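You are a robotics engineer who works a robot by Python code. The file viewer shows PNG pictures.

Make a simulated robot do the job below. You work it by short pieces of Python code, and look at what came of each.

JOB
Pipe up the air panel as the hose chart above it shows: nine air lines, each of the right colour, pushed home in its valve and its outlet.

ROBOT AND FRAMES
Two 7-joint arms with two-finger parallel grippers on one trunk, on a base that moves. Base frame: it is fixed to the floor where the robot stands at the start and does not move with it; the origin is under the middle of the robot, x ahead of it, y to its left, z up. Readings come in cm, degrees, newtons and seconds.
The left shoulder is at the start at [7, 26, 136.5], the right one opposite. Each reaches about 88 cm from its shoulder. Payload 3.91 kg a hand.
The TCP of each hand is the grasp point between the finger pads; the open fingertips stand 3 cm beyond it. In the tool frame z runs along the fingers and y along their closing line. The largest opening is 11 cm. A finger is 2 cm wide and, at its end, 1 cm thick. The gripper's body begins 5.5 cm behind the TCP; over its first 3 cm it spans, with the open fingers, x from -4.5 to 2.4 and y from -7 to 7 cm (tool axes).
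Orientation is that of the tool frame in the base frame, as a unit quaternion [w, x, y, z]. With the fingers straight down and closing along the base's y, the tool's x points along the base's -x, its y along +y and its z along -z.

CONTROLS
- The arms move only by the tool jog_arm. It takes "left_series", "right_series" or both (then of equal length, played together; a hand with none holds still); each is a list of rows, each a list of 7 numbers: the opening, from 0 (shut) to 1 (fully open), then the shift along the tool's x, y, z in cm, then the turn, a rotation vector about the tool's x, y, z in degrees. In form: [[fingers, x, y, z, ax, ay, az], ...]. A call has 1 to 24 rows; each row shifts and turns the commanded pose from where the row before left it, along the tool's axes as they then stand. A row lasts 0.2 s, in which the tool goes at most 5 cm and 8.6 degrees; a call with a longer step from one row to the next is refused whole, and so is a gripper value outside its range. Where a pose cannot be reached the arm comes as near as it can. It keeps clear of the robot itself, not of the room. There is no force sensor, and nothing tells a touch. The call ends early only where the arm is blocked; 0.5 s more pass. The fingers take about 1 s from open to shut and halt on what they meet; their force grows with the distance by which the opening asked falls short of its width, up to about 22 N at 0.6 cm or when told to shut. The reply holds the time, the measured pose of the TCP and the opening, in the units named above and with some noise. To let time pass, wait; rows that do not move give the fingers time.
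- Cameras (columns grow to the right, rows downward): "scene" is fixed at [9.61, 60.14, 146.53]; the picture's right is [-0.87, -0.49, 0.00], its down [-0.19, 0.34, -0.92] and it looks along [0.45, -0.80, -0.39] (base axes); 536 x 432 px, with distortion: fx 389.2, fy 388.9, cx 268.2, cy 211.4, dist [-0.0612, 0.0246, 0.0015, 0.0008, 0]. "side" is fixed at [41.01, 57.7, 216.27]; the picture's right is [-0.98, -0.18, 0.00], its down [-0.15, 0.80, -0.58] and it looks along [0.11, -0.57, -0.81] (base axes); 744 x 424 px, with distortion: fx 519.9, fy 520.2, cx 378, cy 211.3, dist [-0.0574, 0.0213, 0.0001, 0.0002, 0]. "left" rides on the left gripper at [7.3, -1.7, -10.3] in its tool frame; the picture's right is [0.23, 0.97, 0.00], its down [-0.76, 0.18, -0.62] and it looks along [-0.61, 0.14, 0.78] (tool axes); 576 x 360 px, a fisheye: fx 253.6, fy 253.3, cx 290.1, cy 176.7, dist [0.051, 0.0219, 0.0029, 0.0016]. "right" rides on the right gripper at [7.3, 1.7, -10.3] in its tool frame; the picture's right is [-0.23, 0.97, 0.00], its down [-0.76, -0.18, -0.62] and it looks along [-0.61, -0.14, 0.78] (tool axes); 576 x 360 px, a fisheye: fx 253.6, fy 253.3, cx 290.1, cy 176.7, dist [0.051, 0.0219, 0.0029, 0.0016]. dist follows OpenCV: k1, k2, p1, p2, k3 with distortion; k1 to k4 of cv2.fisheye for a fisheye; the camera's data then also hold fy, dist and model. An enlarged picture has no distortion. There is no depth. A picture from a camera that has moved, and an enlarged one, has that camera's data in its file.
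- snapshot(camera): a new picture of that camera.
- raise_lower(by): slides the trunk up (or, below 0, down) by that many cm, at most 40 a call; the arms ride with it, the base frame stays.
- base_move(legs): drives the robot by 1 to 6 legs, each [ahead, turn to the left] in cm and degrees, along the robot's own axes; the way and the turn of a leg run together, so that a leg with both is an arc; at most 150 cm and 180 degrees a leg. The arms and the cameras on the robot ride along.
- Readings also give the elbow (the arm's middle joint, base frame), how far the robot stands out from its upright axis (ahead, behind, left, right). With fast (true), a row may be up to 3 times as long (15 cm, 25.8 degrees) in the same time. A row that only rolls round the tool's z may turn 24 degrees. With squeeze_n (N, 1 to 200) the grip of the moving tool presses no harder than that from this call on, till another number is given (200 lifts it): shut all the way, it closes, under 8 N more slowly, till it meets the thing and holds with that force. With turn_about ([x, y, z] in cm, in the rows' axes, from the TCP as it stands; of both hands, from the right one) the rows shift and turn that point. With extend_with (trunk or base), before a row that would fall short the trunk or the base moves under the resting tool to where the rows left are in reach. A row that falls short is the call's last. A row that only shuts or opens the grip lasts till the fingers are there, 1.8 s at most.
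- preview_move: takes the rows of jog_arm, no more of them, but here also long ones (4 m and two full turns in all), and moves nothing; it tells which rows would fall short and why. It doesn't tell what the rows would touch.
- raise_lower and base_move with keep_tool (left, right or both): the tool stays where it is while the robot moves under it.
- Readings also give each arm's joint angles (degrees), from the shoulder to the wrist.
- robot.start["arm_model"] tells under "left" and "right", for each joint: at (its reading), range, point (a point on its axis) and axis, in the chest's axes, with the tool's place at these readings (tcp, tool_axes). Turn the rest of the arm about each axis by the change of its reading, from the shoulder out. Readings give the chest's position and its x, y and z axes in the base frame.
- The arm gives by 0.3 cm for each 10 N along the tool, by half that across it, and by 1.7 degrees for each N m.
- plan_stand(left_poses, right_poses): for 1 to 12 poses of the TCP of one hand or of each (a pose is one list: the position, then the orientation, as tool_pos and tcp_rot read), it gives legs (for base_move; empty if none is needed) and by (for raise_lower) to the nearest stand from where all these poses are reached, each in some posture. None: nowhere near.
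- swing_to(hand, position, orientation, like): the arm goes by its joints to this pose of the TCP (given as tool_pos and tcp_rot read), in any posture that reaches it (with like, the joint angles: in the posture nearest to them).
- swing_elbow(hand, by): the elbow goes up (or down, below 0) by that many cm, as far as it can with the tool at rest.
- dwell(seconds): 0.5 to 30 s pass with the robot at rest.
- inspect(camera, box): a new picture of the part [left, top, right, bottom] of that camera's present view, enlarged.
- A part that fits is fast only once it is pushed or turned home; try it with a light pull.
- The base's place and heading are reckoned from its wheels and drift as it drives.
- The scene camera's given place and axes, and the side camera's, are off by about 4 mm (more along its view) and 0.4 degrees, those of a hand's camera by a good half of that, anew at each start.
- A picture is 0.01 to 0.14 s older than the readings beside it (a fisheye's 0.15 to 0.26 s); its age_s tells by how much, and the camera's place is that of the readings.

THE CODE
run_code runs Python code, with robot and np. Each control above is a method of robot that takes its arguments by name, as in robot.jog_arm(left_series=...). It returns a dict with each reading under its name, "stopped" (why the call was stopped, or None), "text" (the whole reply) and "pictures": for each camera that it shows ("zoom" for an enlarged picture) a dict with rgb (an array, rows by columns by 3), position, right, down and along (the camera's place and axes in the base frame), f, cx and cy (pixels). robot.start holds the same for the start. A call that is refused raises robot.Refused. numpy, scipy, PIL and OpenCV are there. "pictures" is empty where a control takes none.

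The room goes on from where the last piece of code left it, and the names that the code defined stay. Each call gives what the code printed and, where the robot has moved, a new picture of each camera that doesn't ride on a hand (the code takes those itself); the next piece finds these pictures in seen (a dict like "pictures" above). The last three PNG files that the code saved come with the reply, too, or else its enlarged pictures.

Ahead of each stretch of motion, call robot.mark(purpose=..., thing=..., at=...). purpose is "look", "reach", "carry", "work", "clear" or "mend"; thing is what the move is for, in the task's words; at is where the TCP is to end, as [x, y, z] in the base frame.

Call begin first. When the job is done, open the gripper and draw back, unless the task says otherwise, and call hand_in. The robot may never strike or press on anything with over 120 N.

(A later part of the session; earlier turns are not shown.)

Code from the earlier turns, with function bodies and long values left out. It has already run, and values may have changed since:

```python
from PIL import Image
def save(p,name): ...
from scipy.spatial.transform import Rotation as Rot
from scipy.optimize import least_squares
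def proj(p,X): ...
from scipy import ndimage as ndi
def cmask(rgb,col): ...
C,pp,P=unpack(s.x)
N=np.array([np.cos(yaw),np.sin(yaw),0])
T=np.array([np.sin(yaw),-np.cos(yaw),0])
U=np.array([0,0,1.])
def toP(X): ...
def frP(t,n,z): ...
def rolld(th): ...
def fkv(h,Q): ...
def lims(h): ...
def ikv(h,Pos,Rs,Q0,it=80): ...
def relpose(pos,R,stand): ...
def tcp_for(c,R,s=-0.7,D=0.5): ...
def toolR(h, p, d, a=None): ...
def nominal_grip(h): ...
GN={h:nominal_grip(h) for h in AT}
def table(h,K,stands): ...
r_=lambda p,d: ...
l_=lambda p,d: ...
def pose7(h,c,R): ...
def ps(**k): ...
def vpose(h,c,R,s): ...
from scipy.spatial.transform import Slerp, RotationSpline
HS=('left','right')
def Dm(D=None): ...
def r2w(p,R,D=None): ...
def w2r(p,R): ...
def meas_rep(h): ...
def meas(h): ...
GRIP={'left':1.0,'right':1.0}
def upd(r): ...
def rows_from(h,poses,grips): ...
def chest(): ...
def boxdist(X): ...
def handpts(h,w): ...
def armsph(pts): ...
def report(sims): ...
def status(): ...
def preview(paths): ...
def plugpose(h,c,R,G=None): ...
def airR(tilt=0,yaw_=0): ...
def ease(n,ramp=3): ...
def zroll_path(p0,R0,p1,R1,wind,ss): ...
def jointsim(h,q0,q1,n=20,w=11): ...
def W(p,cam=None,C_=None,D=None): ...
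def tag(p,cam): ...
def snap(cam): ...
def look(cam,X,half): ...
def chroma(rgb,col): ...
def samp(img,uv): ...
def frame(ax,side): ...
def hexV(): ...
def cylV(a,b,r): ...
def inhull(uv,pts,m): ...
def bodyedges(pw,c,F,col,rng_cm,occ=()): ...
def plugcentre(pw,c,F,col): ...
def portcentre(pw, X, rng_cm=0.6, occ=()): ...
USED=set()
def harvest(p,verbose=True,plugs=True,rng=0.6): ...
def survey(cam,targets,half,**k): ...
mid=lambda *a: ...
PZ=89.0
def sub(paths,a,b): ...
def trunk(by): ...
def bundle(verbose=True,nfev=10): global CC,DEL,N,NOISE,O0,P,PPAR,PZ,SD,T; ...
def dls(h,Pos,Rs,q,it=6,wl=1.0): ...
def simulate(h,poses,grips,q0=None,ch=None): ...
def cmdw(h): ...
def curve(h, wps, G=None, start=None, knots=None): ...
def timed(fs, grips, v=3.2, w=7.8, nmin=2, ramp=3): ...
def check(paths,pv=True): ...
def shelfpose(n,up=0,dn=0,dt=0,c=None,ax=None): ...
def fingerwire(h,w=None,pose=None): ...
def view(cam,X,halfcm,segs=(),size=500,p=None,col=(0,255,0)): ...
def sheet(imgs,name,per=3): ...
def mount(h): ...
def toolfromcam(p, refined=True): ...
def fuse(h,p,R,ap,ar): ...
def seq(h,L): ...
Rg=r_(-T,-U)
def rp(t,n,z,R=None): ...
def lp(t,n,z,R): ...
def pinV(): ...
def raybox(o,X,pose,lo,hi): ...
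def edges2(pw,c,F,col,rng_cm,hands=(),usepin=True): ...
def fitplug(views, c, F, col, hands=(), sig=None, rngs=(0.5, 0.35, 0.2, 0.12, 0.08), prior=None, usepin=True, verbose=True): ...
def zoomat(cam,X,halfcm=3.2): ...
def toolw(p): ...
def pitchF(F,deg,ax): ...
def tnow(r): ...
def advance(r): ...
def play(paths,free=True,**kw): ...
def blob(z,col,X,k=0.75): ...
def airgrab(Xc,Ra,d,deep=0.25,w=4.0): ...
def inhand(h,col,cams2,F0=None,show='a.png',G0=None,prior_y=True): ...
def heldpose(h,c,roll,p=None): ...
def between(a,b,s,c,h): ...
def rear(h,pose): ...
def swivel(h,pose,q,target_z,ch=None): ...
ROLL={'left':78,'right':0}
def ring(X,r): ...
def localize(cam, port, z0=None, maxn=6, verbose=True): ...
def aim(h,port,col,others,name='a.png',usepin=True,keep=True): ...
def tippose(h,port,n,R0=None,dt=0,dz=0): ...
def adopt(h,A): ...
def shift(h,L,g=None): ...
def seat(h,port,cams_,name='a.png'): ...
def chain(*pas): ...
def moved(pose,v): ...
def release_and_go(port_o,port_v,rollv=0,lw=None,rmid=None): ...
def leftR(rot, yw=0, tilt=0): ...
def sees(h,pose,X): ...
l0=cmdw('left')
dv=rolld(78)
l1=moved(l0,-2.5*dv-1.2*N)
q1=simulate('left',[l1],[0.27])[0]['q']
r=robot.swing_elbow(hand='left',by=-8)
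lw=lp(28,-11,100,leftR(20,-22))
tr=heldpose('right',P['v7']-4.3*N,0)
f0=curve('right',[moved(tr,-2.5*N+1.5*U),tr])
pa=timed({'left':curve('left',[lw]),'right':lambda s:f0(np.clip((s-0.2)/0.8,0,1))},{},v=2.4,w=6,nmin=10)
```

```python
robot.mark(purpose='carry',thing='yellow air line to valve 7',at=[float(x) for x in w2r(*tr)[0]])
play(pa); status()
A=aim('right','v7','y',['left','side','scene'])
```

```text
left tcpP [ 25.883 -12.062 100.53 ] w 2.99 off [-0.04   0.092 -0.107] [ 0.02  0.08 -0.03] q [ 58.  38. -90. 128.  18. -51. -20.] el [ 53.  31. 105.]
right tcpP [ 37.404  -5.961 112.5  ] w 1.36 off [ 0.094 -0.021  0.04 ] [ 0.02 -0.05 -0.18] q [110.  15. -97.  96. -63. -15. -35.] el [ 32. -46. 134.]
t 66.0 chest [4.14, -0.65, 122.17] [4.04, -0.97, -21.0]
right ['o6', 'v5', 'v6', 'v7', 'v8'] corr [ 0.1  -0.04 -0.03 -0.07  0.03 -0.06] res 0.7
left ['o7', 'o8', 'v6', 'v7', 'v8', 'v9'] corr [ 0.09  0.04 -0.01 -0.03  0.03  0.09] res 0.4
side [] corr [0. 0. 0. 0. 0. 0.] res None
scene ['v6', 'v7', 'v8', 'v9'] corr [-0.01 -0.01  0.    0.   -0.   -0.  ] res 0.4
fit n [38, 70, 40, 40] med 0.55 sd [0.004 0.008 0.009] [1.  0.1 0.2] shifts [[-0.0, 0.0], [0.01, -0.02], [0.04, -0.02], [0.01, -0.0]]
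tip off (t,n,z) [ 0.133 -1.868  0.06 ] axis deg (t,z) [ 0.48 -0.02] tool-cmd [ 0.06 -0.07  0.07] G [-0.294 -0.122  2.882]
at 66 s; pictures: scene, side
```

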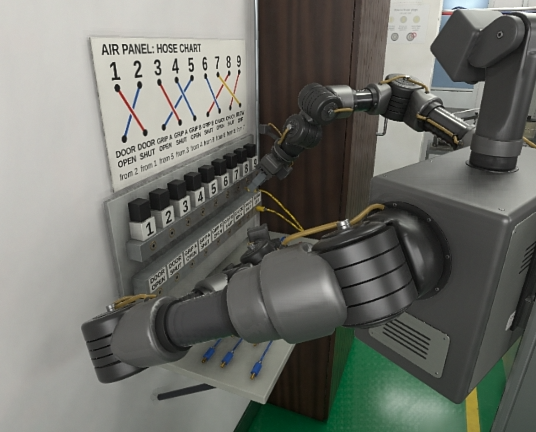

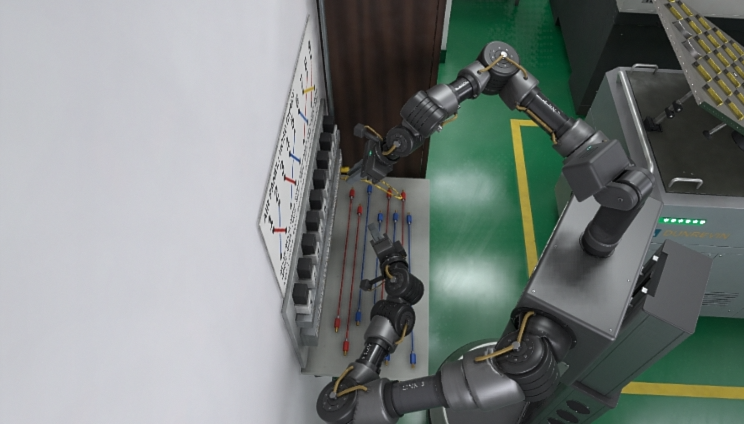

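View /workdir/runs/start0/a.png

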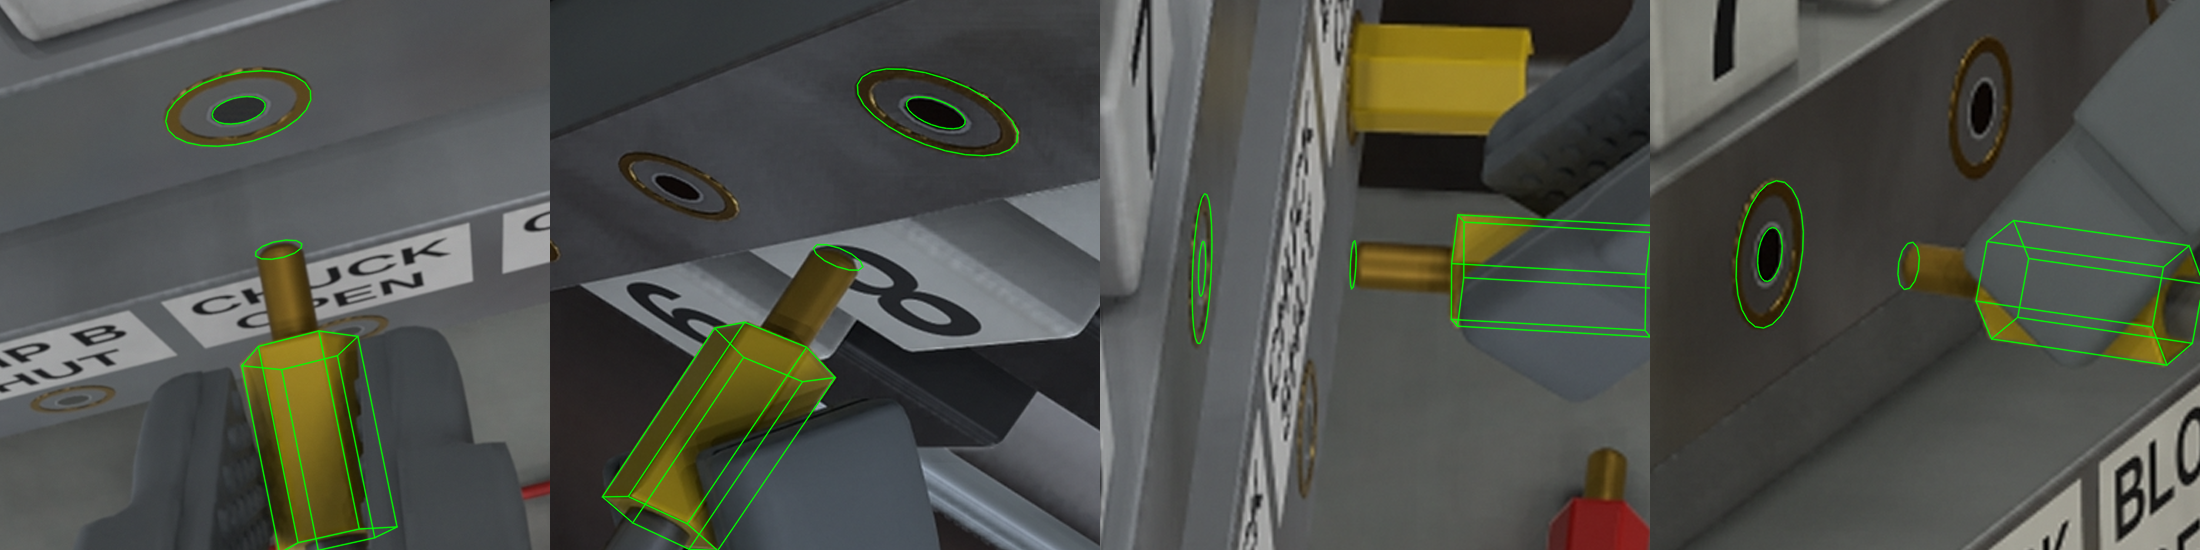

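```python
def sheet(imgs,name,per=3):
    if per==4: per=2
    while len(imgs)%per: imgs=imgs+[np.zeros_like(imgs[0])]
    Image.fromarray(np.vstack([np.hstack(imgs[i:i+per]) for i in range(0,len(imgs),per)])).save(name)
def pushpath(h,port,ns,R0):
    dv=rolld(ROLL[h]); out=[]
    for n in ns:
        p,R=tippose(h,port,n,R0); out.append((p+dv*np.interp(n,[0.45,1.1,2.1],[0,0.11,0.14]),R))
    return {h:(out,[0]*len(out))}
adopt('right',A); R0=cmdw('right')[1]
robot.mark(purpose='work',thing='push the yellow plug into valve 7',at=[float(x) for x in w2r(*tippose('right','v7',1.3))[0]])
play(pushpath('right','v7',[-1.5,-0.9,-0.45,-0.15,0.1,0.4],R0),free=False); USED.add('v7')
seat('right','v7',['right','left','side']);
```

```text
right ['v5', 'v6', 'v8', 'v9'] corr [ 0.21  0.04 -0.05 -0.02  0.   -0.07] res 0.7
tool-cmd [ 0.01 -0.18 -0.03] rot [0.02 0.1  0.2 ] plug centre by hand [-0.   -2.28 -0.03]
at 68 s; pictures: scene, side, a.png
```

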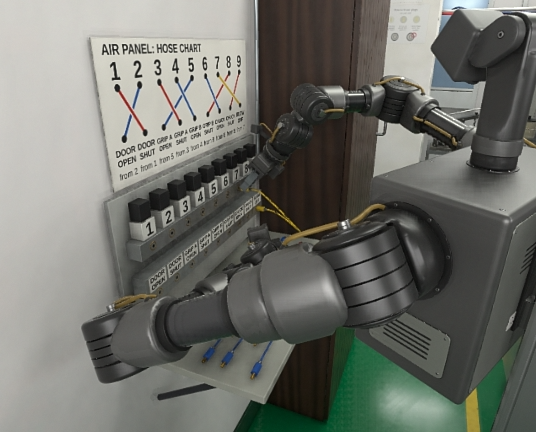

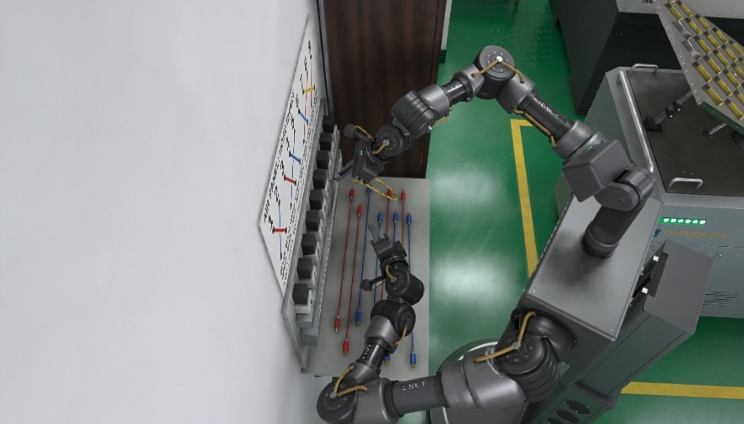

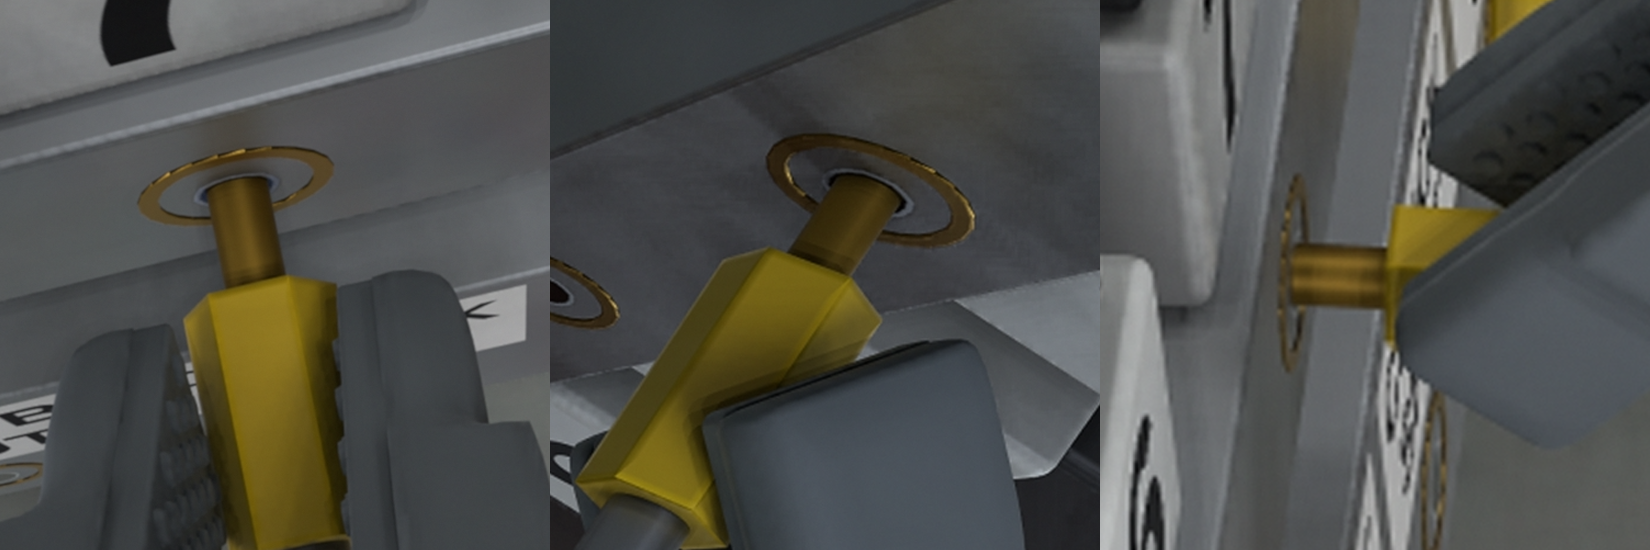

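```python
def pushpath(h,port,ns,R0):
    dv=rolld(ROLL[h]); out=[]
    for n in ns:
        p,R=tippose(h,port,n,R0); out.append((p+dv*np.interp(n,[0.25,0.85,2.1],[0,0.11,0.14]),R))
    return {h:(out,[0]*len(out))}
play(pushpath('right','v7',[0.65,0.95,1.3,1.6,1.9,2.1,2.1],R0),free=False); status()
tp=seat('right','v7',['right','left','side'])
```

```text
left tcpP [ 25.895 -12.446 100.73 ] w 2.99 off [-0.025 -0.293  0.093] [-0.01 -0.18 -0.13] q [ 58.  38. -90. 128.  18. -51. -20.] el [ 53.  31. 105.]
right tcpP [ 37.14   -2.763 112.37 ] w 1.36 off [-0.13  -0.724  0.041] [-0.08  0.69  0.17] q [109.  11. -98.  86. -61. -11. -41.] el [ 33. -44. 134.]
t 69.3 chest [3.69, -0.67, 122.19] [4.03, -0.97, -21.0]
right ['v6', 'v8', 'v9'] corr [ 0.18  0.   -0.1  -0.    0.04 -0.04] res 0.6
tool-cmd [ 0.01 -0.73  0.09] rot [-0.05  0.67  0.37] plug centre by hand [-0.01 -1.16 -0.06]
at 69 s; pictures: scene, side, a.png
```

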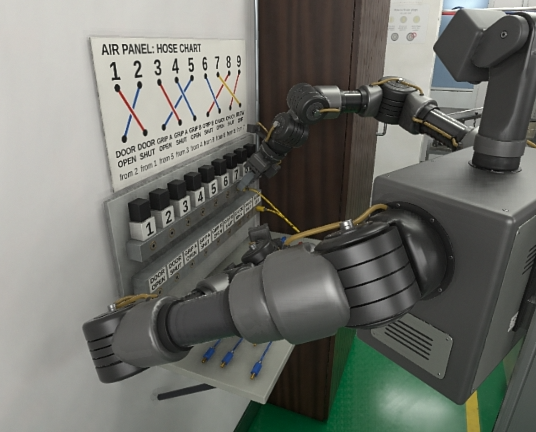

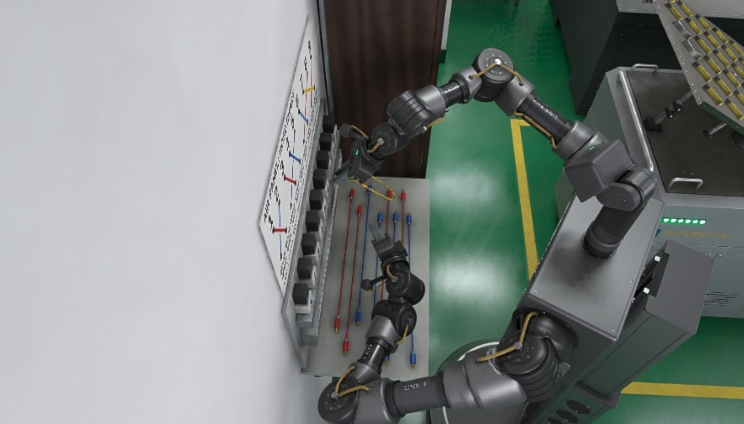

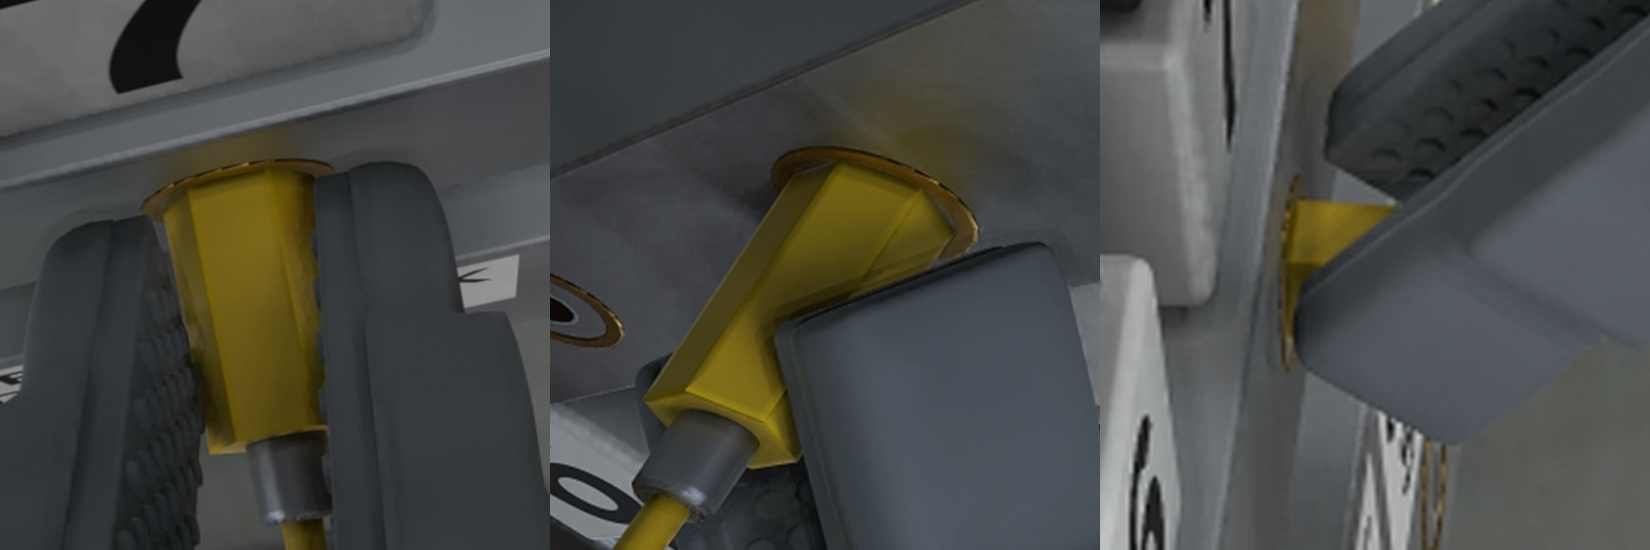

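```python
def tug(h,port,tp,pull=0.15):
    d=tp[0]-cmdw(h)[0]; dv=rolld(ROLL[h]); p,R=cmdw(h); back=(d@N-pull)*N-0.16*dv
    return {h:([(p+back*f,R) for f in(0.45,0.9,1,1)],[0]*4)}
play(tug('right','v7',tp),free=False)
tp=seat('right','v7',['right','left','side'])
r0=cmdw('right'); r1=moved(r0,3.0*U-1.5*N)
robot.mark(purpose='clear',thing='yellow plug in valve 7',at=[float(x) for x in w2r(*r1)[0]])
play(chain({'right':([r0,r0],[2.0/11,2.8/11])},timed({'right':curve('right',[r1])},{'right':2.8/11},v=1.3,nmin=3))); status()
Xl=frP(43,-10,101)
sheet([view(c,Xl,14,size=600) for c in('left','side','scene')],'b.png')
```

```text
right ['v6', 'v8', 'v9'] corr [ 0.14  0.07 -0.02 -0.03  0.03 -0.12] res 0.9
tool-cmd [-0.01  0.12 -0.1 ] rot [-0.02 -0.05  0.27] plug centre by hand [-0.01 -1.16 -0.08]
left tcpP [ 25.952 -12.232 100.7  ] w 2.99 off [ 0.026 -0.066  0.053] [-0.04 -0.02 -0.1 ] q [ 58.  38. -90. 128.  18. -51. -20.] el [ 53.  31. 105.]
right tcpP [ 37.188  -4.311 115.47 ] w 2.77 off [-0.061  0.078 -0.013] [0.06 0.05 0.06] q [112.  13. -96.  90. -64. -10. -38.] el [ 32. -45. 136.]
t 72.6 chest [3.99, -0.71, 122.13] [4.04, -0.98, -21.0]
at 73 s; pictures: scene, side, a.png, b.png
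```

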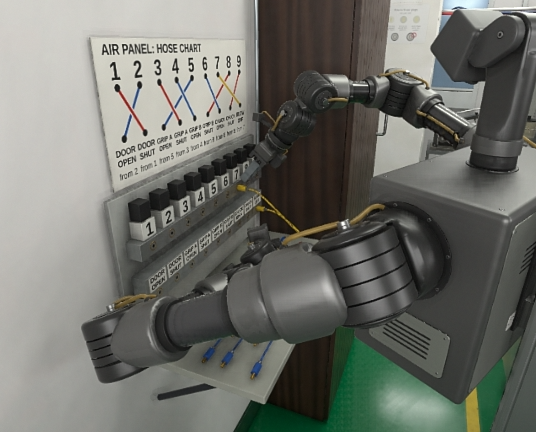

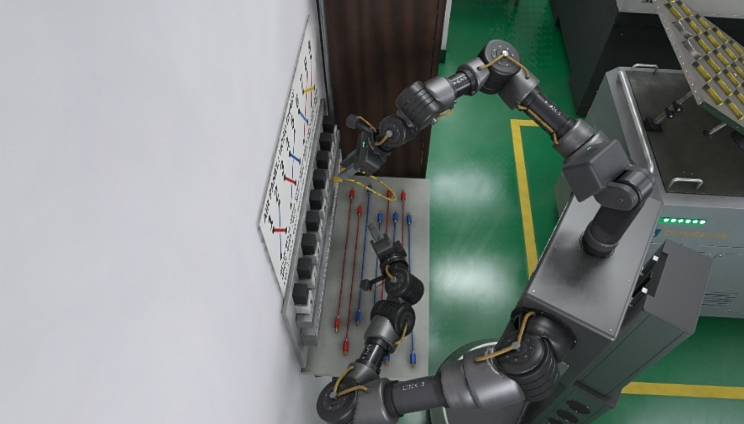

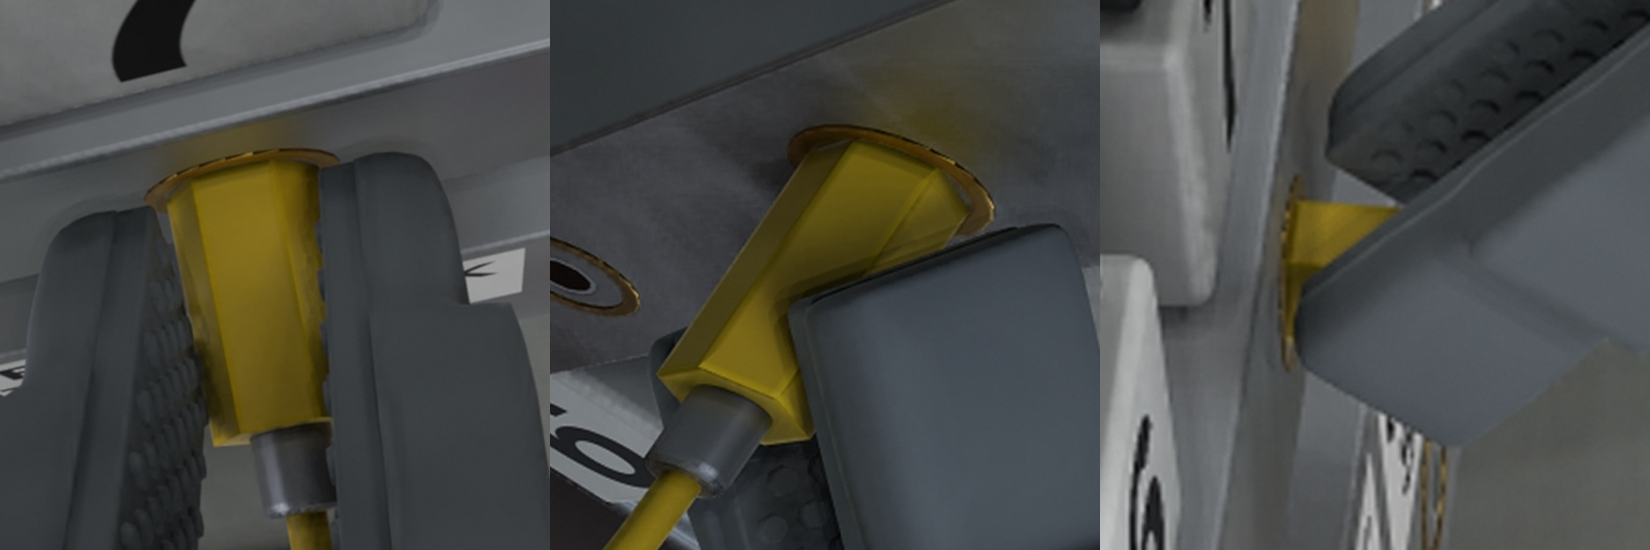

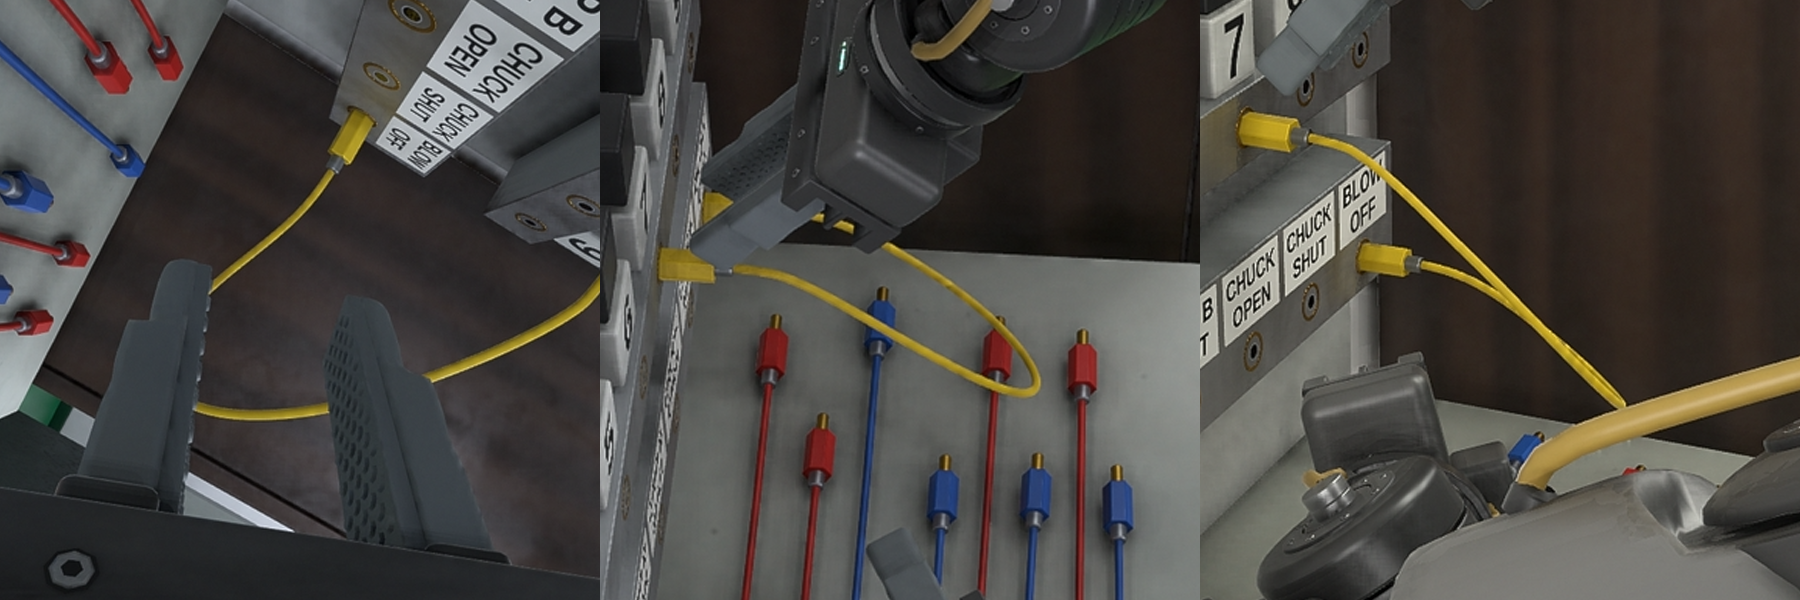

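```python
from scipy.interpolate import BSpline
LOOPS={}
def loopfit(pv,po,col,cams_,name=None,init=None):
    a=P[pv]-3.2*N; b=P[po]-3.2*N; m=(a+b)/2; Xl=m-8*N-3*U
    zs=[z for z in(zoomat(c,Xl,13) for c in cams_) if z is not None]; vs=[W(z) for z in zs]
    DT=[ndi.distance_transform_edt(~cmask(z['rgb'],col)) for z in zs]
    k=np.r_[[0]*3,np.linspace(0,1,6),[1]*3]; s=np.linspace(0,1,60)
    def cv(x): return BSpline(k,np.vstack([a,a-2.2*N,x.reshape(-1,3),b-2.2*N,b]),3)(s)
    x0=np.array([a+(m-a)*0.2-7*N-2.5*U,a+(m-a)*0.6-15*N-8*U,b+(m-b)*0.3-14*N-5.5*U,b-7*N-1.5*U]).ravel() if init is None else init
    for sc in(3,1,0.4):
        def rs(x):
            C_=cv(x); r=[]
            for v,d in zip(vs,DT):
                uv=proj(v,C_); e=samp(d,uv)/(v['f']/((C_-v['position'])@v['along']))/sc; r.append(np.sqrt(np.log1p(e**2)))
            seg=np.linalg.norm(np.diff(C_,axis=0),axis=1); r.append([(seg.sum()-38.6)*2]); r.append(np.diff(C_,3,axis=0).ravel()*25); r.append((x-x0)*0.05)
            return np.concatenate(r)
        x0=least_squares(rs,x0,max_nfev=30).x
    C_=cv(x0); LOOPS[pv+po]=C_; print(pv+po,toP(C_[::6]).round(1).tolist())
    if name: sheet([view(None,Xl,13,list(zip(C_[:-1],C_[1:])),p=z) for z in zs],name,len(zs))
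loopfit('v7','o9','y',['left','side','scene'],'a.png')
```

```text
v7o9 [[37.2, -3.2, 110.1], [36.9, -6.7, 109.0], [36.6, -10.2, 106.4], [37.0, -13.2, 103.4], [37.9, -15.4, 100.9], [39.3, -16.4, 99.5], [42.0, -15.7, 98.5], [46.2, -13.0, 97.3], [49.3, -9.5, 97.1], [49.8, -6.0, 98.4]]
at 73 s; pictures: a.png
```

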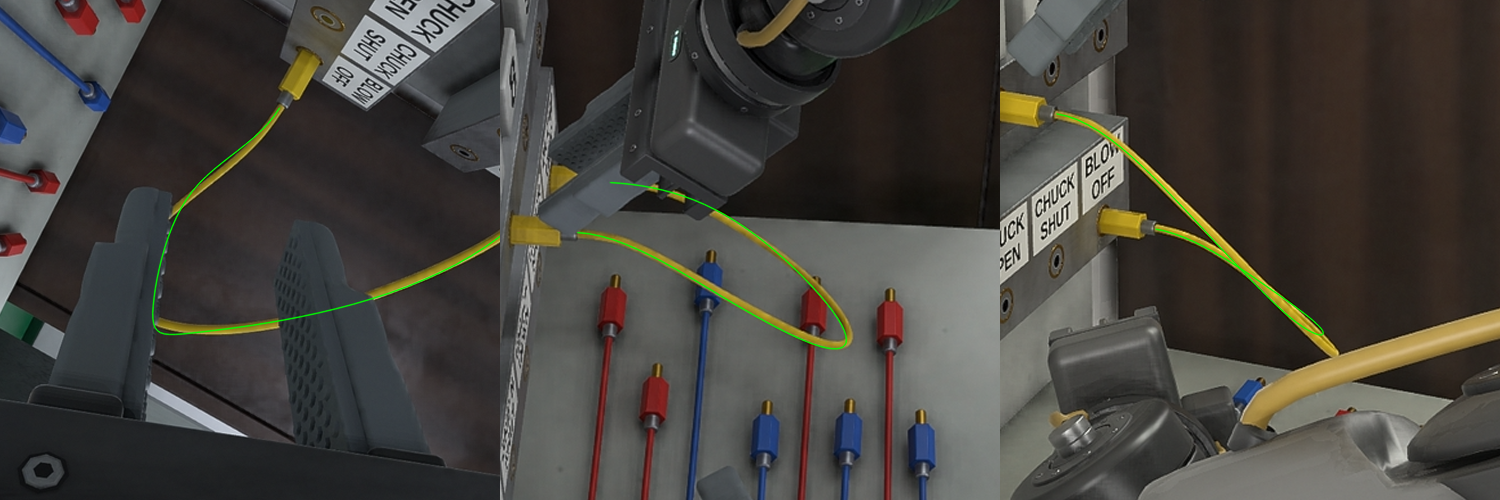

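```python
def nomheld(h,c,roll): return plugpose(h,c,toolR(h,N,rolld(roll)))
def dvec(yw): return np.cos(np.radians(yw))*T+np.sin(np.radians(yw))*N
def liftwps(c,th,nh,H=42.5,R=None):
    t0,n0,_=toP(c); return [plugpose('right',frP(t0+(th-t0)*(x/H)**2,n0+(nh-n0)*min(1,x/H*1.3),PZ+x),Rg if R is None else R) for x in(3,12,24,34,H)]
def carry_curves(l0,r0,tl,tr):
    a=toP(l0[0]+l0[1]@GN['left'][0]); b=toP(tl[0]+tl[1]@GN['left'][0]); c=toP(r0[0]+r0[1]@GN['right'][0]); d=toP(tr[0]+tr[1]@GN['right'][0])
    wl=[between(l0,tl,0.6,frP((a[0]+b[0])/2,(a[1]-8)/2,98),'left'),between(l0,tl,0.97,frP(b[0]-(b[0]-a[0])*0.08,-6.5,99.1),'left'),tl]
    wr=[between(r0,tr,0.55,frP(c[0]+(d[0]-c[0])*0.62,(c[1]+d[1])/2-2,c[2]-4),'right'),tr]
    return {'left':curve('left',wl,start=l0,knots=[0,0.5,0.85,1]),'right':curve('right',wr,start=r0,knots=[0,0.5,1])}
def cyclesim(stand,q0,hose,pv,po,th,nh,yw,rollL=85,rollR=0,dn=0,lwait=None,verbose=True,lret=(20,-15)):
    ch=(np.array([stand[0],stand[1],stand[3]]),Rot.from_euler('z',stand[2],degrees=True).as_matrix())
    lwait=lwait or lp(-12,-12,95,airR(-20)); g=shelfpose(hose+'L',0,dn); hov=shelfpose(hose+'L',10,dn-1.5,2)
    q={}; 
    for h,tg in(('left',lwait),('right',hov)):
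        pr,Rr=relpose(*tg,stand); q[h]=ikv(h,pr[None],Rr[None],[q0[h]])[0][0] if q0.get('opt') else dls(h,pr,Rr,q0[h],it=30)[0]
    pose={'left':lwait,'right':hov}; tv=toP(P[pv])[0]; to=toP(P[po])[0]
    def run(name,fs,n=12):
        sims={}
        for h in HS:
            ps_=[fs[h](s) for s in np.linspace(0,1,n+1)[1:]] if h in fs else [pose[h]]
            sims[h]=simulate(h,ps_,[0.25]*len(ps_),q0=q[h],ch=ch); q[h]=sims[h][-1]['q']; pose[h]=ps_[-1]
            if h not in fs: sims[h]=sims[h]*n
        if verbose:
            s=name.ljust(7)
            for h in fs:
                cl={}
                for o in sims[h]:
                    for k,d in boxdist(o['A'][:,:3]).items(): cl[k]=min(cl.get(k,99),(d-o['A'][:,3]).min())
                    d=boxdist(o['H'][:,:3])['cab']; cl['Hcab']=min(cl.get('Hcab',99),(d-o['H'][:,3]).min())
                k=min(cl,key=cl.get); s+=f" | {h[0]} e{max(o['e'] for o in sims[h]):.1f} m{min(o['m'] for o in sims[h]):.0f} j6 {max(abs(o['q'][5]) for o in sims[h]):.0f} {k} {cl[k]:.1f} q{np.round(q[h]).astype(int)} el{np.round(sims[h][-1]['el']).astype(int)}"
            ds=[]
            for a,b in zip(sims['left'],sims['right']):
                A_=np.vstack([a['H'],a['A']]);B=np.vstack([b['H'],b['A']]); ds.append((np.linalg.norm(A_[:,None,:3]-B[None,:,:3],axis=2)-A_[:,None,3]-B[None,:,3]).min())
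            print(s,'aa %.0f'%min(ds))
    run('grasp',{'right':curve('right',[g],start=hov)},4)
    run('lift',{'right':curve('right',liftwps(P[hose+'L']+dn*N,th,nh),start=g)})
    Xd=frP(th+6.1,nh,PZ+42.5-38.7); run('air',{'left':curve('left',[plugpose('left',Xd,airR(0,yw))],start=pose['left'])})
    run('carry',carry_curves(pose['left'],pose['right'],nomheld('left',P[po]-4.2*N,rollL),nomheld('right',frP(min(max(tv,to)+1,46),-13,118),rollR)))
    run('push',{'left':curve('left',[nomheld('left',P[po]-0.5*N,rollL)],start=pose['left'])},2)
    run('back',{'left':curve('left',[lp(min(tv,to)-9,-11,100,leftR(*lret))],start=pose['left']),'right':curve('right',[nomheld('right',P[pv]-0.5*N,rollR)],start=pose['right'])})
    run('return',{'left':curve('left',[lwait],start=pose['left']),'right':curve('right',[moved(pose['right'],6*U-5*N),hov],start=pose['right'])},16)
    return q
q0={'left':np.array([55,99,-94,124,-7,26,52.]),'right':np.array([83,7,-72,111,-70,9,-102.])}
for sd in((7,-1.5,-10,122),(6,-1.3,-12,122),(7,-1.5,-10,127)):
    print(sd); cyclesim(sd,q0,'h1','v9','o8',12,-7.5,15,rollR=15,dn=-0.5)
```

```text
(7, -1.5, -10, 122)
grasp   | r e0.0 m16 j6 6 lowrail 1.1 q[  74   -7  -84   68  -58    6 -126] el[ 46 -27 112] aa 11
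lift    | r e0.0 m4 j6 48 uprail 1.0 q[ 122    2  -79   60  -80   48 -118] el[ 41 -32 143] aa 10
air     | l e0.0 m14 j6 27 uprail 3.5 q[ 76  32 -87 118 -50 -27 102] el[ 54  35 114] aa 15
carry   | l e3.5 m0 j6 77 valves 2.1 q[  98  -23 -138   82  -26  -73   73] el[ 49   1 125] | r e0.0 m2 j6 39 cab 2.5 q[ 131   39 -101  130  -82   -8  -22] el[ 29 -54 142] aa 13
push    | l e2.3 m0 j6 71 shelf 6.8 q[  98  -23 -142   78  -14  -68   66] el[ 49   1 124] aa 13
back    | l e1.8 m0 j6 70 shelf 7.2 q[ 108  -12 -147  114   32  -69   42] el[ 52   7 131] | r e0.0 m6 j6 18 cab 1.3 q[ 118   34 -112  104  -63  -18  -44] el[ 35 -52 137] aa 11
return  | l e0.5 m0 j6 66 wall 2.8 q[ 108   88 -138  123  -17   26   54] el[ 29  59 121] | r e0.0 m14 j6 20 cab -0.2 q[  98   -2 -105   85  -35   20  -99] el[ 47 -31 127] aa 13
(6, -1.3, -12, 122)
grasp   | r e0.0 m12 j6 9 lowrail 1.1 q[  76  -11  -85   61  -58    9 -129] el[ 44 -26 113] aa 11
lift    | r e0.0 m4 j6 55 uprail 1.0 q[ 125   -3  -85   51  -80   55 -125] el[ 39 -30 144] aa 10
air     | l e0.0 m14 j6 26 uprail 3.6 q[ 76  35 -87 117 -49 -26 102] el[ 54  35 114] aa 15
carry   | l e1.7 m0 j6 77 valves 2.2 q[  99  -23 -139   82  -27  -72   76] el[ 48  -1 125] | r e0.0 m2 j6 40 cab 4.2 q[128  37 -99 125 -81 -10 -26] el[ 28 -53 141] aa 13
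push    | l e0.8 m0 j6 70 shelf 6.7 q[  99  -23 -144   78  -16  -68   70] el[ 48   0 125] aa 13
back    | l e2.8 m0 j6 70 shelf 7.2 q[ 107   -9 -147  114   34  -68   39] el[ 52   8 130] | r e0.0 m7 j6 18 cab 2.2 q[ 116   31 -110   99  -63  -18  -48] el[ 34 -51 136] aa 11
return  | l e0.0 m0 j6 65 wall 3.0 q[ 109   91 -137  123  -19   27   53] el[ 28  59 120] | r e0.0 m14 j6 23 cab 1.2 q[  98   -5 -104   80  -37   23 -102] el[ 45 -30 126] aa 13
(7, -1.5, -10, 127)
grasp   | r e0.0 m15 j6 6 lowrail 1.1 q[  70   -8  -86   62  -55    6 -132] el[ 45 -26 115] aa 11
lift    | r e0.0 m5 j6 38 uprail 1.0 q[ 114    5  -72   69  -79   38 -115] el[ 43 -34 143] aa 10
air     | l e0.0 m19 j6 29 uprail 3.4 q[ 71  32 -91 114 -41 -29  94] el[ 53  35 116] aa 16
carry   | l e3.0 m0 j6 79 valves 2.4 q[  90  -23 -144   77   -9  -74   59] el[ 49   1 125] | r e0.0 m2 j6 32 cab 0.6 q[ 124   39 -102  133  -82  -16  -19] el[ 32 -54 144] aa 13
push    | l e1.8 m0 j6 71 shelf 6.7 q[  90  -23 -147   72   -1  -69   53] el[ 49   1 124] aa 13
back    | l e2.3 m0 j6 71 valves 4.8 q[  92   -6 -146  108   47  -65   15] el[ 54  11 126] | r e0.0 m6 j6 25 cab 0.1 q[ 111   35 -111  104  -62  -25  -46] el[ 37 -53 138] aa 11
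return  | l e0.0 m2 j6 62 valves 3.0 q[  96   82 -138  118   -6   26   50] el[ 32  58 125] | r e0.0 m14 j6 22 cab -1.1 q[  92   -2 -106   83  -36   17 -104] el[ 47 -30 128] aa 13
at 73 s; pictures: none, as the robot has not moved
```

```python
src=None
def cyclesim(stand,q0,hose,pv,po,th,nh,yw,rollL=85,rollR=0,dn=0,lwait=None,verbose=True,lret=(20,-15),ez=None,hands=HS):
    ch=(np.array([stand[0],stand[1],stand[3]]),Rot.from_euler('z',stand[2],degrees=True).as_matrix())
    lwait=lwait or lp(-12,-12,95,airR(-20)); g=shelfpose(hose+'L',0,dn); hov=shelfpose(hose+'L',10,dn-1.5,2)
    q={}
    for h,tg in(('left',lwait),('right',hov)):
        pr,Rr=relpose(*tg,stand); q[h]=dls(h,pr,Rr,q0[h],it=30)[0]
    pose={'left':lwait,'right':hov}; tv=toP(P[pv])[0]; to=toP(P[po])[0]
    def run(name,fs,n=12):
        sims={}
        for h in HS:
            ps_=[fs[h](s) for s in np.linspace(0,1,n+1)[1:]] if h in fs else [pose[h]]
            sims[h]=simulate(h,ps_,[0.25]*len(ps_),q0=q[h],ch=ch); q[h]=sims[h][-1]['q']; pose[h]=ps_[-1]
            if h not in fs: sims[h]=sims[h]*n
        if verbose and any(h in hands for h in fs):
            s=name.ljust(7)
            for h in fs:
                if h not in hands: continue
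                cl={}
                for o in sims[h]:
                    for k,d in boxdist(o['A'][:,:3]).items(): cl[k]=min(cl.get(k,99),(d-o['A'][:,3]).min())
                    d=boxdist(o['H'][:,:3])['cab']; cl['Hcab']=min(cl.get('Hcab',99),(d-o['H'][:,3]).min())
                k=min(cl,key=cl.get); s+=f" | {h[0]} e{max(o['e'] for o in sims[h]):.1f} m{min(o['m'] for o in sims[h]):.0f} j6 {max(abs(o['q'][5]) for o in sims[h]):.0f} {k} {cl[k]:.1f} q{np.round(q[h]).astype(int)} el{np.round(sims[h][-1]['el']).astype(int)}"
            ds=[]
            for a,b in zip(sims['left'],sims['right']):
                A_=np.vstack([a['H'],a['A']]);B=np.vstack([b['H'],b['A']]); ds.append((np.linalg.norm(A_[:,None,:3]-B[None,:,:3],axis=2)-A_[:,None,3]-B[None,:,3]).min())
            print(s,'aa %.0f'%min(ds))
    run('grasp',{'right':curve('right',[g],start=hov)},4)
    run('lift',{'right':curve('right',liftwps(P[hose+'L']+dn*N,th,nh),start=g)})
    Xd=frP(th+6.1,nh,PZ+42.5-38.7); run('air',{'left':curve('left',[plugpose('left',Xd,airR(0,yw))],start=pose['left'])})
    if ez: q['left']=swivel('left',pose['left'],q['left'],ez,ch)
    run('carry',carry_curves(pose['left'],pose['right'],nomheld('left',P[po]-4.2*N,rollL),nomheld('right',frP(min(max(tv,to)+1,46),-10,119),rollR)))
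    run('push',{'left':curve('left',[nomheld('left',P[po]-0.5*N,rollL)],start=pose['left'])},2)
    run('back',{'left':curve('left',[lp(min(tv,to)-9,-11,100,leftR(*lret))],start=pose['left']),'right':curve('right',[nomheld('right',P[pv]-0.5*N,rollR)],start=pose['right'])})
    run('return',{'left':curve('left',[lwait],start=pose['left']),'right':curve('right',[moved(pose['right'],6*U-5*N),hov],start=pose['right'])},16)
    return q
sd=(5.5,-1.2,-14,122)
cyclesim(sd,q0,'h1','v9','o8',12,-7.5,15,rollR=15,dn=-0.5,ez=104)
for ez,rl in((100,85),(104,70),(108,70)): print(ez,rl); cyclesim(sd,q0,'h1','v9','o8',12,-7.5,15,rollR=15,dn=-0.5,ez=ez,rollL=rl,hands=['left'])
```

```text
grasp   | r e0.0 m8 j6 12 lowrail 1.1 q[  76  -15  -87   56  -59   12 -132] el[ 43 -24 114] aa 11
lift    | r e0.0 m4 j6 62 uprail 1.0 q[ 127   -8  -91   44  -79   62 -129] el[ 37 -27 144] aa 10
air     | l e0.0 m14 j6 27 uprail 3.5 q[ 76  37 -87 118 -49 -27 102] el[ 54  35 115] aa 15
carry   | l e0.0 m2 j6 79 uprail 2.1 q[  98  -21 -138   84  -24  -74   71] el[ 49  -1 124] | r e0.0 m1 j6 42 cab 5.3 q[124  32 -97 114 -80 -10 -34] el[ 29 -52 141] aa 13
push    | l e0.0 m2 j6 71 shelf 6.7 q[  99  -20 -144   80  -16  -69   69] el[ 49   0 125] aa 13
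back    | l e4.3 m0 j6 71 shelf 7.2 q[ 106   -6 -147  115   37  -69   35] el[ 53   8 130] | r e0.0 m7 j6 17 cab 2.7 q[ 113   28 -107   95  -63  -17  -51] el[ 34 -51 135] aa 12
return  | l e0.0 m0 j6 65 wall 2.7 q[ 109   94 -136  123  -21   27   53] el[ 28  59 120] | r e0.0 m14 j6 25 cab 2.3 q[  97   -8 -103   76  -39   25 -105] el[ 44 -29 126] aa 13
100 85
air     | l e0.0 m14 j6 27 uprail 3.5 q[ 76  37 -87 118 -49 -27 102] el[ 54  35 115] aa 15
carry   | l e0.0 m2 j6 79 valves 2.2 q[  98  -20 -138   84  -23  -74   70] el[ 49  -1 124] aa 13
push    | l e0.0 m3 j6 71 shelf 6.7 q[  99  -20 -144   80  -16  -69   68] el[ 49   0 125] aa 13
back    | l e4.2 m0 j6 71 shelf 7.2 q[ 106   -6 -147  115   37  -69   35] el[ 53   8 130] aa 12
return  | l e0.0 m0 j6 65 wall 2.7 q[ 109   94 -136  123  -21   27   53] el[ 28  59 120] aa 13
104 70
air     | l e0.0 m14 j6 27 uprail 3.5 q[ 76  37 -87 118 -49 -27 102] el[ 54  35 115] aa 15
carry   | l e0.0 m2 j6 72 uprail 1.9 q[  97  -16 -126   85  -34  -65   57] el[ 50   1 125] aa 11
push    | l e0.0 m7 j6 63 valves 9.3 q[  99  -16 -132   81  -26  -60   54] el[ 50   2 125] aa 11
back    | l e2.6 m0 j6 69 wall 8.4 q[ 106   -6 -147  115   37  -69   36] el[ 53   8 130] aa 11
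return  | l e0.0 m0 j6 65 wall 2.7 q[ 109   94 -136  123  -21   27   53] el[ 28  59 120] aa 13
108 70
air     | l e0.0 m14 j6 27 uprail 3.5 q[ 76  37 -87 118 -49 -27 102] el[ 54  35 115] aa 15
carry   | l e0.0 m5 j6 71 uprail 2.1 q[  97  -16 -127   84  -35  -65   58] el[ 50   1 125] aa 11
push    | l e0.0 m7 j6 62 valves 9.5 q[  99  -16 -132   81  -26  -60   55] el[ 50   2 126] aa 11
back    | l e2.7 m0 j6 69 wall 8.4 q[ 106   -7 -147  115   37  -69   36] el[ 53   8 130] aa 11
return  | l e0.0 m0 j6 65 wall 2.7 q[ 109   94 -136  123  -21   27   53] el[ 28  59 120] aa 13
at 73 s; pictures: none, as the robot has not moved
```

```python
YM=-30
def carry_curves(l0,r0,tl,tr):
    a=toP(l0[0]+l0[1]@GN['left'][0]); b=toP(tl[0]+tl[1]@GN['left'][0]); c=toP(r0[0]+r0[1]@GN['right'][0]); d=toP(tr[0]+tr[1]@GN['right'][0])
    def yawed(s,cpos,yw):
        R=Rot.from_rotvec(U*np.radians(yw)).as_matrix()@Slerp([0,1],Rot.from_matrix([airR(0,0),tl[1]]))(s).as_matrix(); return plugpose('left',cpos,R)
    wl=[yawed(0.55,frP(a[0]+(b[0]-a[0])*0.45,min((a[1]-9)/2,-9),98),YM*0.8),yawed(0.95,frP(b[0]-(b[0]-a[0])*0.12,-8,99.1),YM*0.6),tl]
    wr=[between(r0,tr,0.55,frP(c[0]+(d[0]-c[0])*0.6,(c[1]+d[1])/2-2,c[2]-4),'right'),tr]
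    return {'left':curve('left',wl,start=l0,knots=[0,0.45,0.8,1]),'right':curve('right',wr,start=r0,knots=[0,0.45,1])}
for YM,ez,rl,yw in((-25,None,82,0),(-25,104,82,0),(-35,104,82,10),(-35,None,82,10)): print(YM,ez,rl); cyclesim(sd,q0,'h1','v9','o8',12,-7.5,yw,rollR=15,dn=-0.5,ez=ez,rollL=rl,hands=['left'],lret=(20,-25))
```

```text
-25 None 82
air     | l e0.0 m17 j6 22 valves 0.9 q[ 76  38 -85 112 -48 -11  85] el[ 53  35 115] aa 16
carry   | l e0.0 m19 j6 63 valves 2.4 q[  70   -4 -112   82   46  -63  -34] el[ 51   8 108] aa 13
push    | l e0.0 m20 j6 60 shelf 4.9 q[  69   -2 -107   78   38  -57  -30] el[ 51  10 108] aa 13
back    | l e0.0 m23 j6 57 uprail 3.9 q[ 67  21 -96 114   9 -47  -7] el[ 54  25 108] aa 12
return  | l e0.0 m8 j6 47 wall 5.3 q[  72   93 -101  123  -17   27   53] el[ 29  59 121] aa 13
-25 104 82
air     | l e0.0 m17 j6 22 valves 0.9 q[ 76  38 -85 112 -48 -11  85] el[ 53  35 115] aa 16
carry   | l e0.0 m10 j6 57 valves 1.6 q[ 51  -5 -87  81  49 -49 -65] el[45  9 99] aa 13
push    | l e0.0 m19 j6 47 shelf 3.2 q[ 52  -3 -83  77  40 -45 -59] el[46 10 99] aa 13
back    | l e0.0 m22 j6 50 shelf 2.6 q[ 46  18 -66 114  -9 -47 -21] el[47 25 97] aa 12
return  | l e0.0 m8 j6 47 shelf 6.8 q[ 29  93 -61 123 -13  27  54] el[ 29  59 122] aa 13
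-35 104 82
air     | l e0.0 m15 j6 22 uprail 2.8 q[ 76  38 -86 117 -48 -22  96] el[ 54  35 115] aa 16
carry   | l e0.0 m12 j6 48 shelf 0.4 q[ 44  -7 -77  82  46 -43 -75] el[42  9 96] aa 13
push    | l e0.0 m17 j6 42 shelf 1.6 q[ 46  -5 -73  78  39 -41 -69] el[44  9 97] aa 13
back    | l e0.0 m20 j6 49 shelf -0.6 q[ 38  14 -56 114 -16 -47 -27] el[44 23 94] aa 12
return  | l e0.0 m8 j6 48 shelf 3.8 q[  9  94 -43 123 -10  27  54] el[ 30  59 123] aa 13
-35 None 82
air     | l e0.0 m15 j6 22 uprail 2.8 q[ 76  38 -86 117 -48 -22  96] el[ 54  35 115] aa 16
carry   | l e0.0 m19 j6 58 uprail 3.4 q[  63   -4 -103   81   49  -58  -46] el[ 49   9 104] aa 13
push    | l e0.0 m20 j6 56 shelf 3.9 q[ 63  -2 -99  77  40 -53 -41] el[ 50  10 104] aa 13
back    | l e0.0 m24 j6 53 shelf 4.8 q[ 59  21 -85 114   2 -46 -12] el[ 52  25 104] aa 12
return  | l e0.0 m8 j6 46 wall 7.1 q[ 56  93 -87 123 -16  27  53] el[ 29  59 121] aa 13
at 73 s; pictures: none, as the robot has not moved
```

```python
YM=-28
def loopclear(h,paths,sims):
    if not LOOPS: return
    best={}
    for i,((p,R),g,o) in enumerate(zip(*paths[h],sims)):
        w=max(g*11,1.3)
        for k,C_ in LOOPS.items():
            L=(C_-p)@R; ds=[]
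            for lo,hi in(([-2.4,-5.6,-11],[2.4,5.6,-5.5]),([-4.5,-2.2,-11],[-2.4,2.2,-7]),([-1.2,w/2,-5.5],[1.2,w/2+1.3,3]),([-1.2,-w/2-1.3,-5.5],[1.2,-w/2,3])):
                d=np.maximum(np.array(lo)-L,L-np.array(hi)); ds.append(np.where((d>0).any(1),np.linalg.norm(np.maximum(d,0),axis=1),d.max(1)).min())
            S_=np.vstack([o['H'][-4:],o['A']]); ds.append((np.linalg.norm(C_[:,None]-S_[None,:,:3],axis=2)-S_[None,:,3]).min())
            v=min(ds)
            if v<best.get(k,(4,))[0]: best[k]=(round(float(v),1),i,int(np.argmin(ds)))
    if best: print('  loops',h,best)
def check(paths,pv=True):
    n=len(next(iter(paths.values()))[0]); sims={}
    for h in HS: sims[h]=simulate(h,*paths[h]) if h in paths else simulate(h,[cmdw(h)],[GRIP[h]])*n
    print('rows',n); report(sims)
    for h in paths: loopclear(h,paths,sims[h])
    return preview(paths) if pv else None
def standnow():
    cp,cR=chest(); return np.array([cp[0],cp[1],np.degrees(np.arctan2(cR[1,0],cR[0,0])),cp[2]])
def after_leg(s,leg):
    a=np.radians(s[2]+leg[1]/2); return np.array([s[0]+leg[0]*np.cos(a),s[1]+leg[0]*np.sin(a),s[2]+leg[1],s[3]])
def preturn(pose,s0,s1):
    pr,Rr=relpose(*pose,s1); Rb=Rot.from_euler('z',s0[2],degrees=True).as_matrix(); return Rb@pr+[s0[0],s0[1],s0[3]],Rb@Rr
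s0=standnow(); LEG=[2.0,7.5]; s1=after_leg(s0,LEG); print(s0,s1)
LW=lp(-12,-12,95,airR(-20)); hov=shelfpose('h1L',7,-2.0,1.5)
tl_=preturn(LW,s0,s1); tr_=preturn(hov,s0,s1); print(toP(tl_[0]),toP(tr_[0]))
r0=cmdw('right')
def transfer(tl_,tr_,gl=3.3,gr=3.4,lift=4):
    r0=cmdw('right'); a=toP(r0[0]+r0[1]@GN['right'][0]); b=toP(tr_[0]+tr_[1]@GN['right'][0])
    fr=curve('right',[between(r0,tr_,0.45,frP(a[0]+(b[0]-a[0])*0.45,min(-10,(a[1]+b[1])/2-2),a[2]+lift-3),'right'),tr_])
    f0=curve('left',[tl_])
    return timed({'left':lambda s:f0(1-(1-s)**1.25),'right':fr},{'left':[(0,GRIP['left']),(1,gl/11)],'right':[(0,GRIP['right']),(1,gr/11)]},v=3.6)
pa=transfer(tl_,tr_); ok=check(pa)
```

```text
[  4.053  -0.799 -21.209 122.13 ] [  5.961  -1.399 -13.709 122.13 ]
[ -8.583 -11.569  96.377] [ 9.059 -9.729 98.201]
rows 18
left err 0.00 margin 7 q_end [  70.   93. -100.  123.  -17.   27.   53.] el [ 34.  56. 121.] {'Hshelf': (5.96, 17), 'Awall': (5.47, 2)}
right err 0.00 margin 15 q_end [  93.   -8. -103.   76.  -39.   22. -107.] el [ 39. -33. 123.] {'Hlowrail': (4.4, 17), 'Huprail': (2.78, 0), 'Hvalves': (2.4, 0), 'Hwall': (5.5, 0), 'Auprail': (5.85, 17)}
arm-arm 11.5 at 17
  loops right {'v7o9': (2.7, 0, 2)}
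preview: every row is in reach
at 73 s; pictures: scene, side
```

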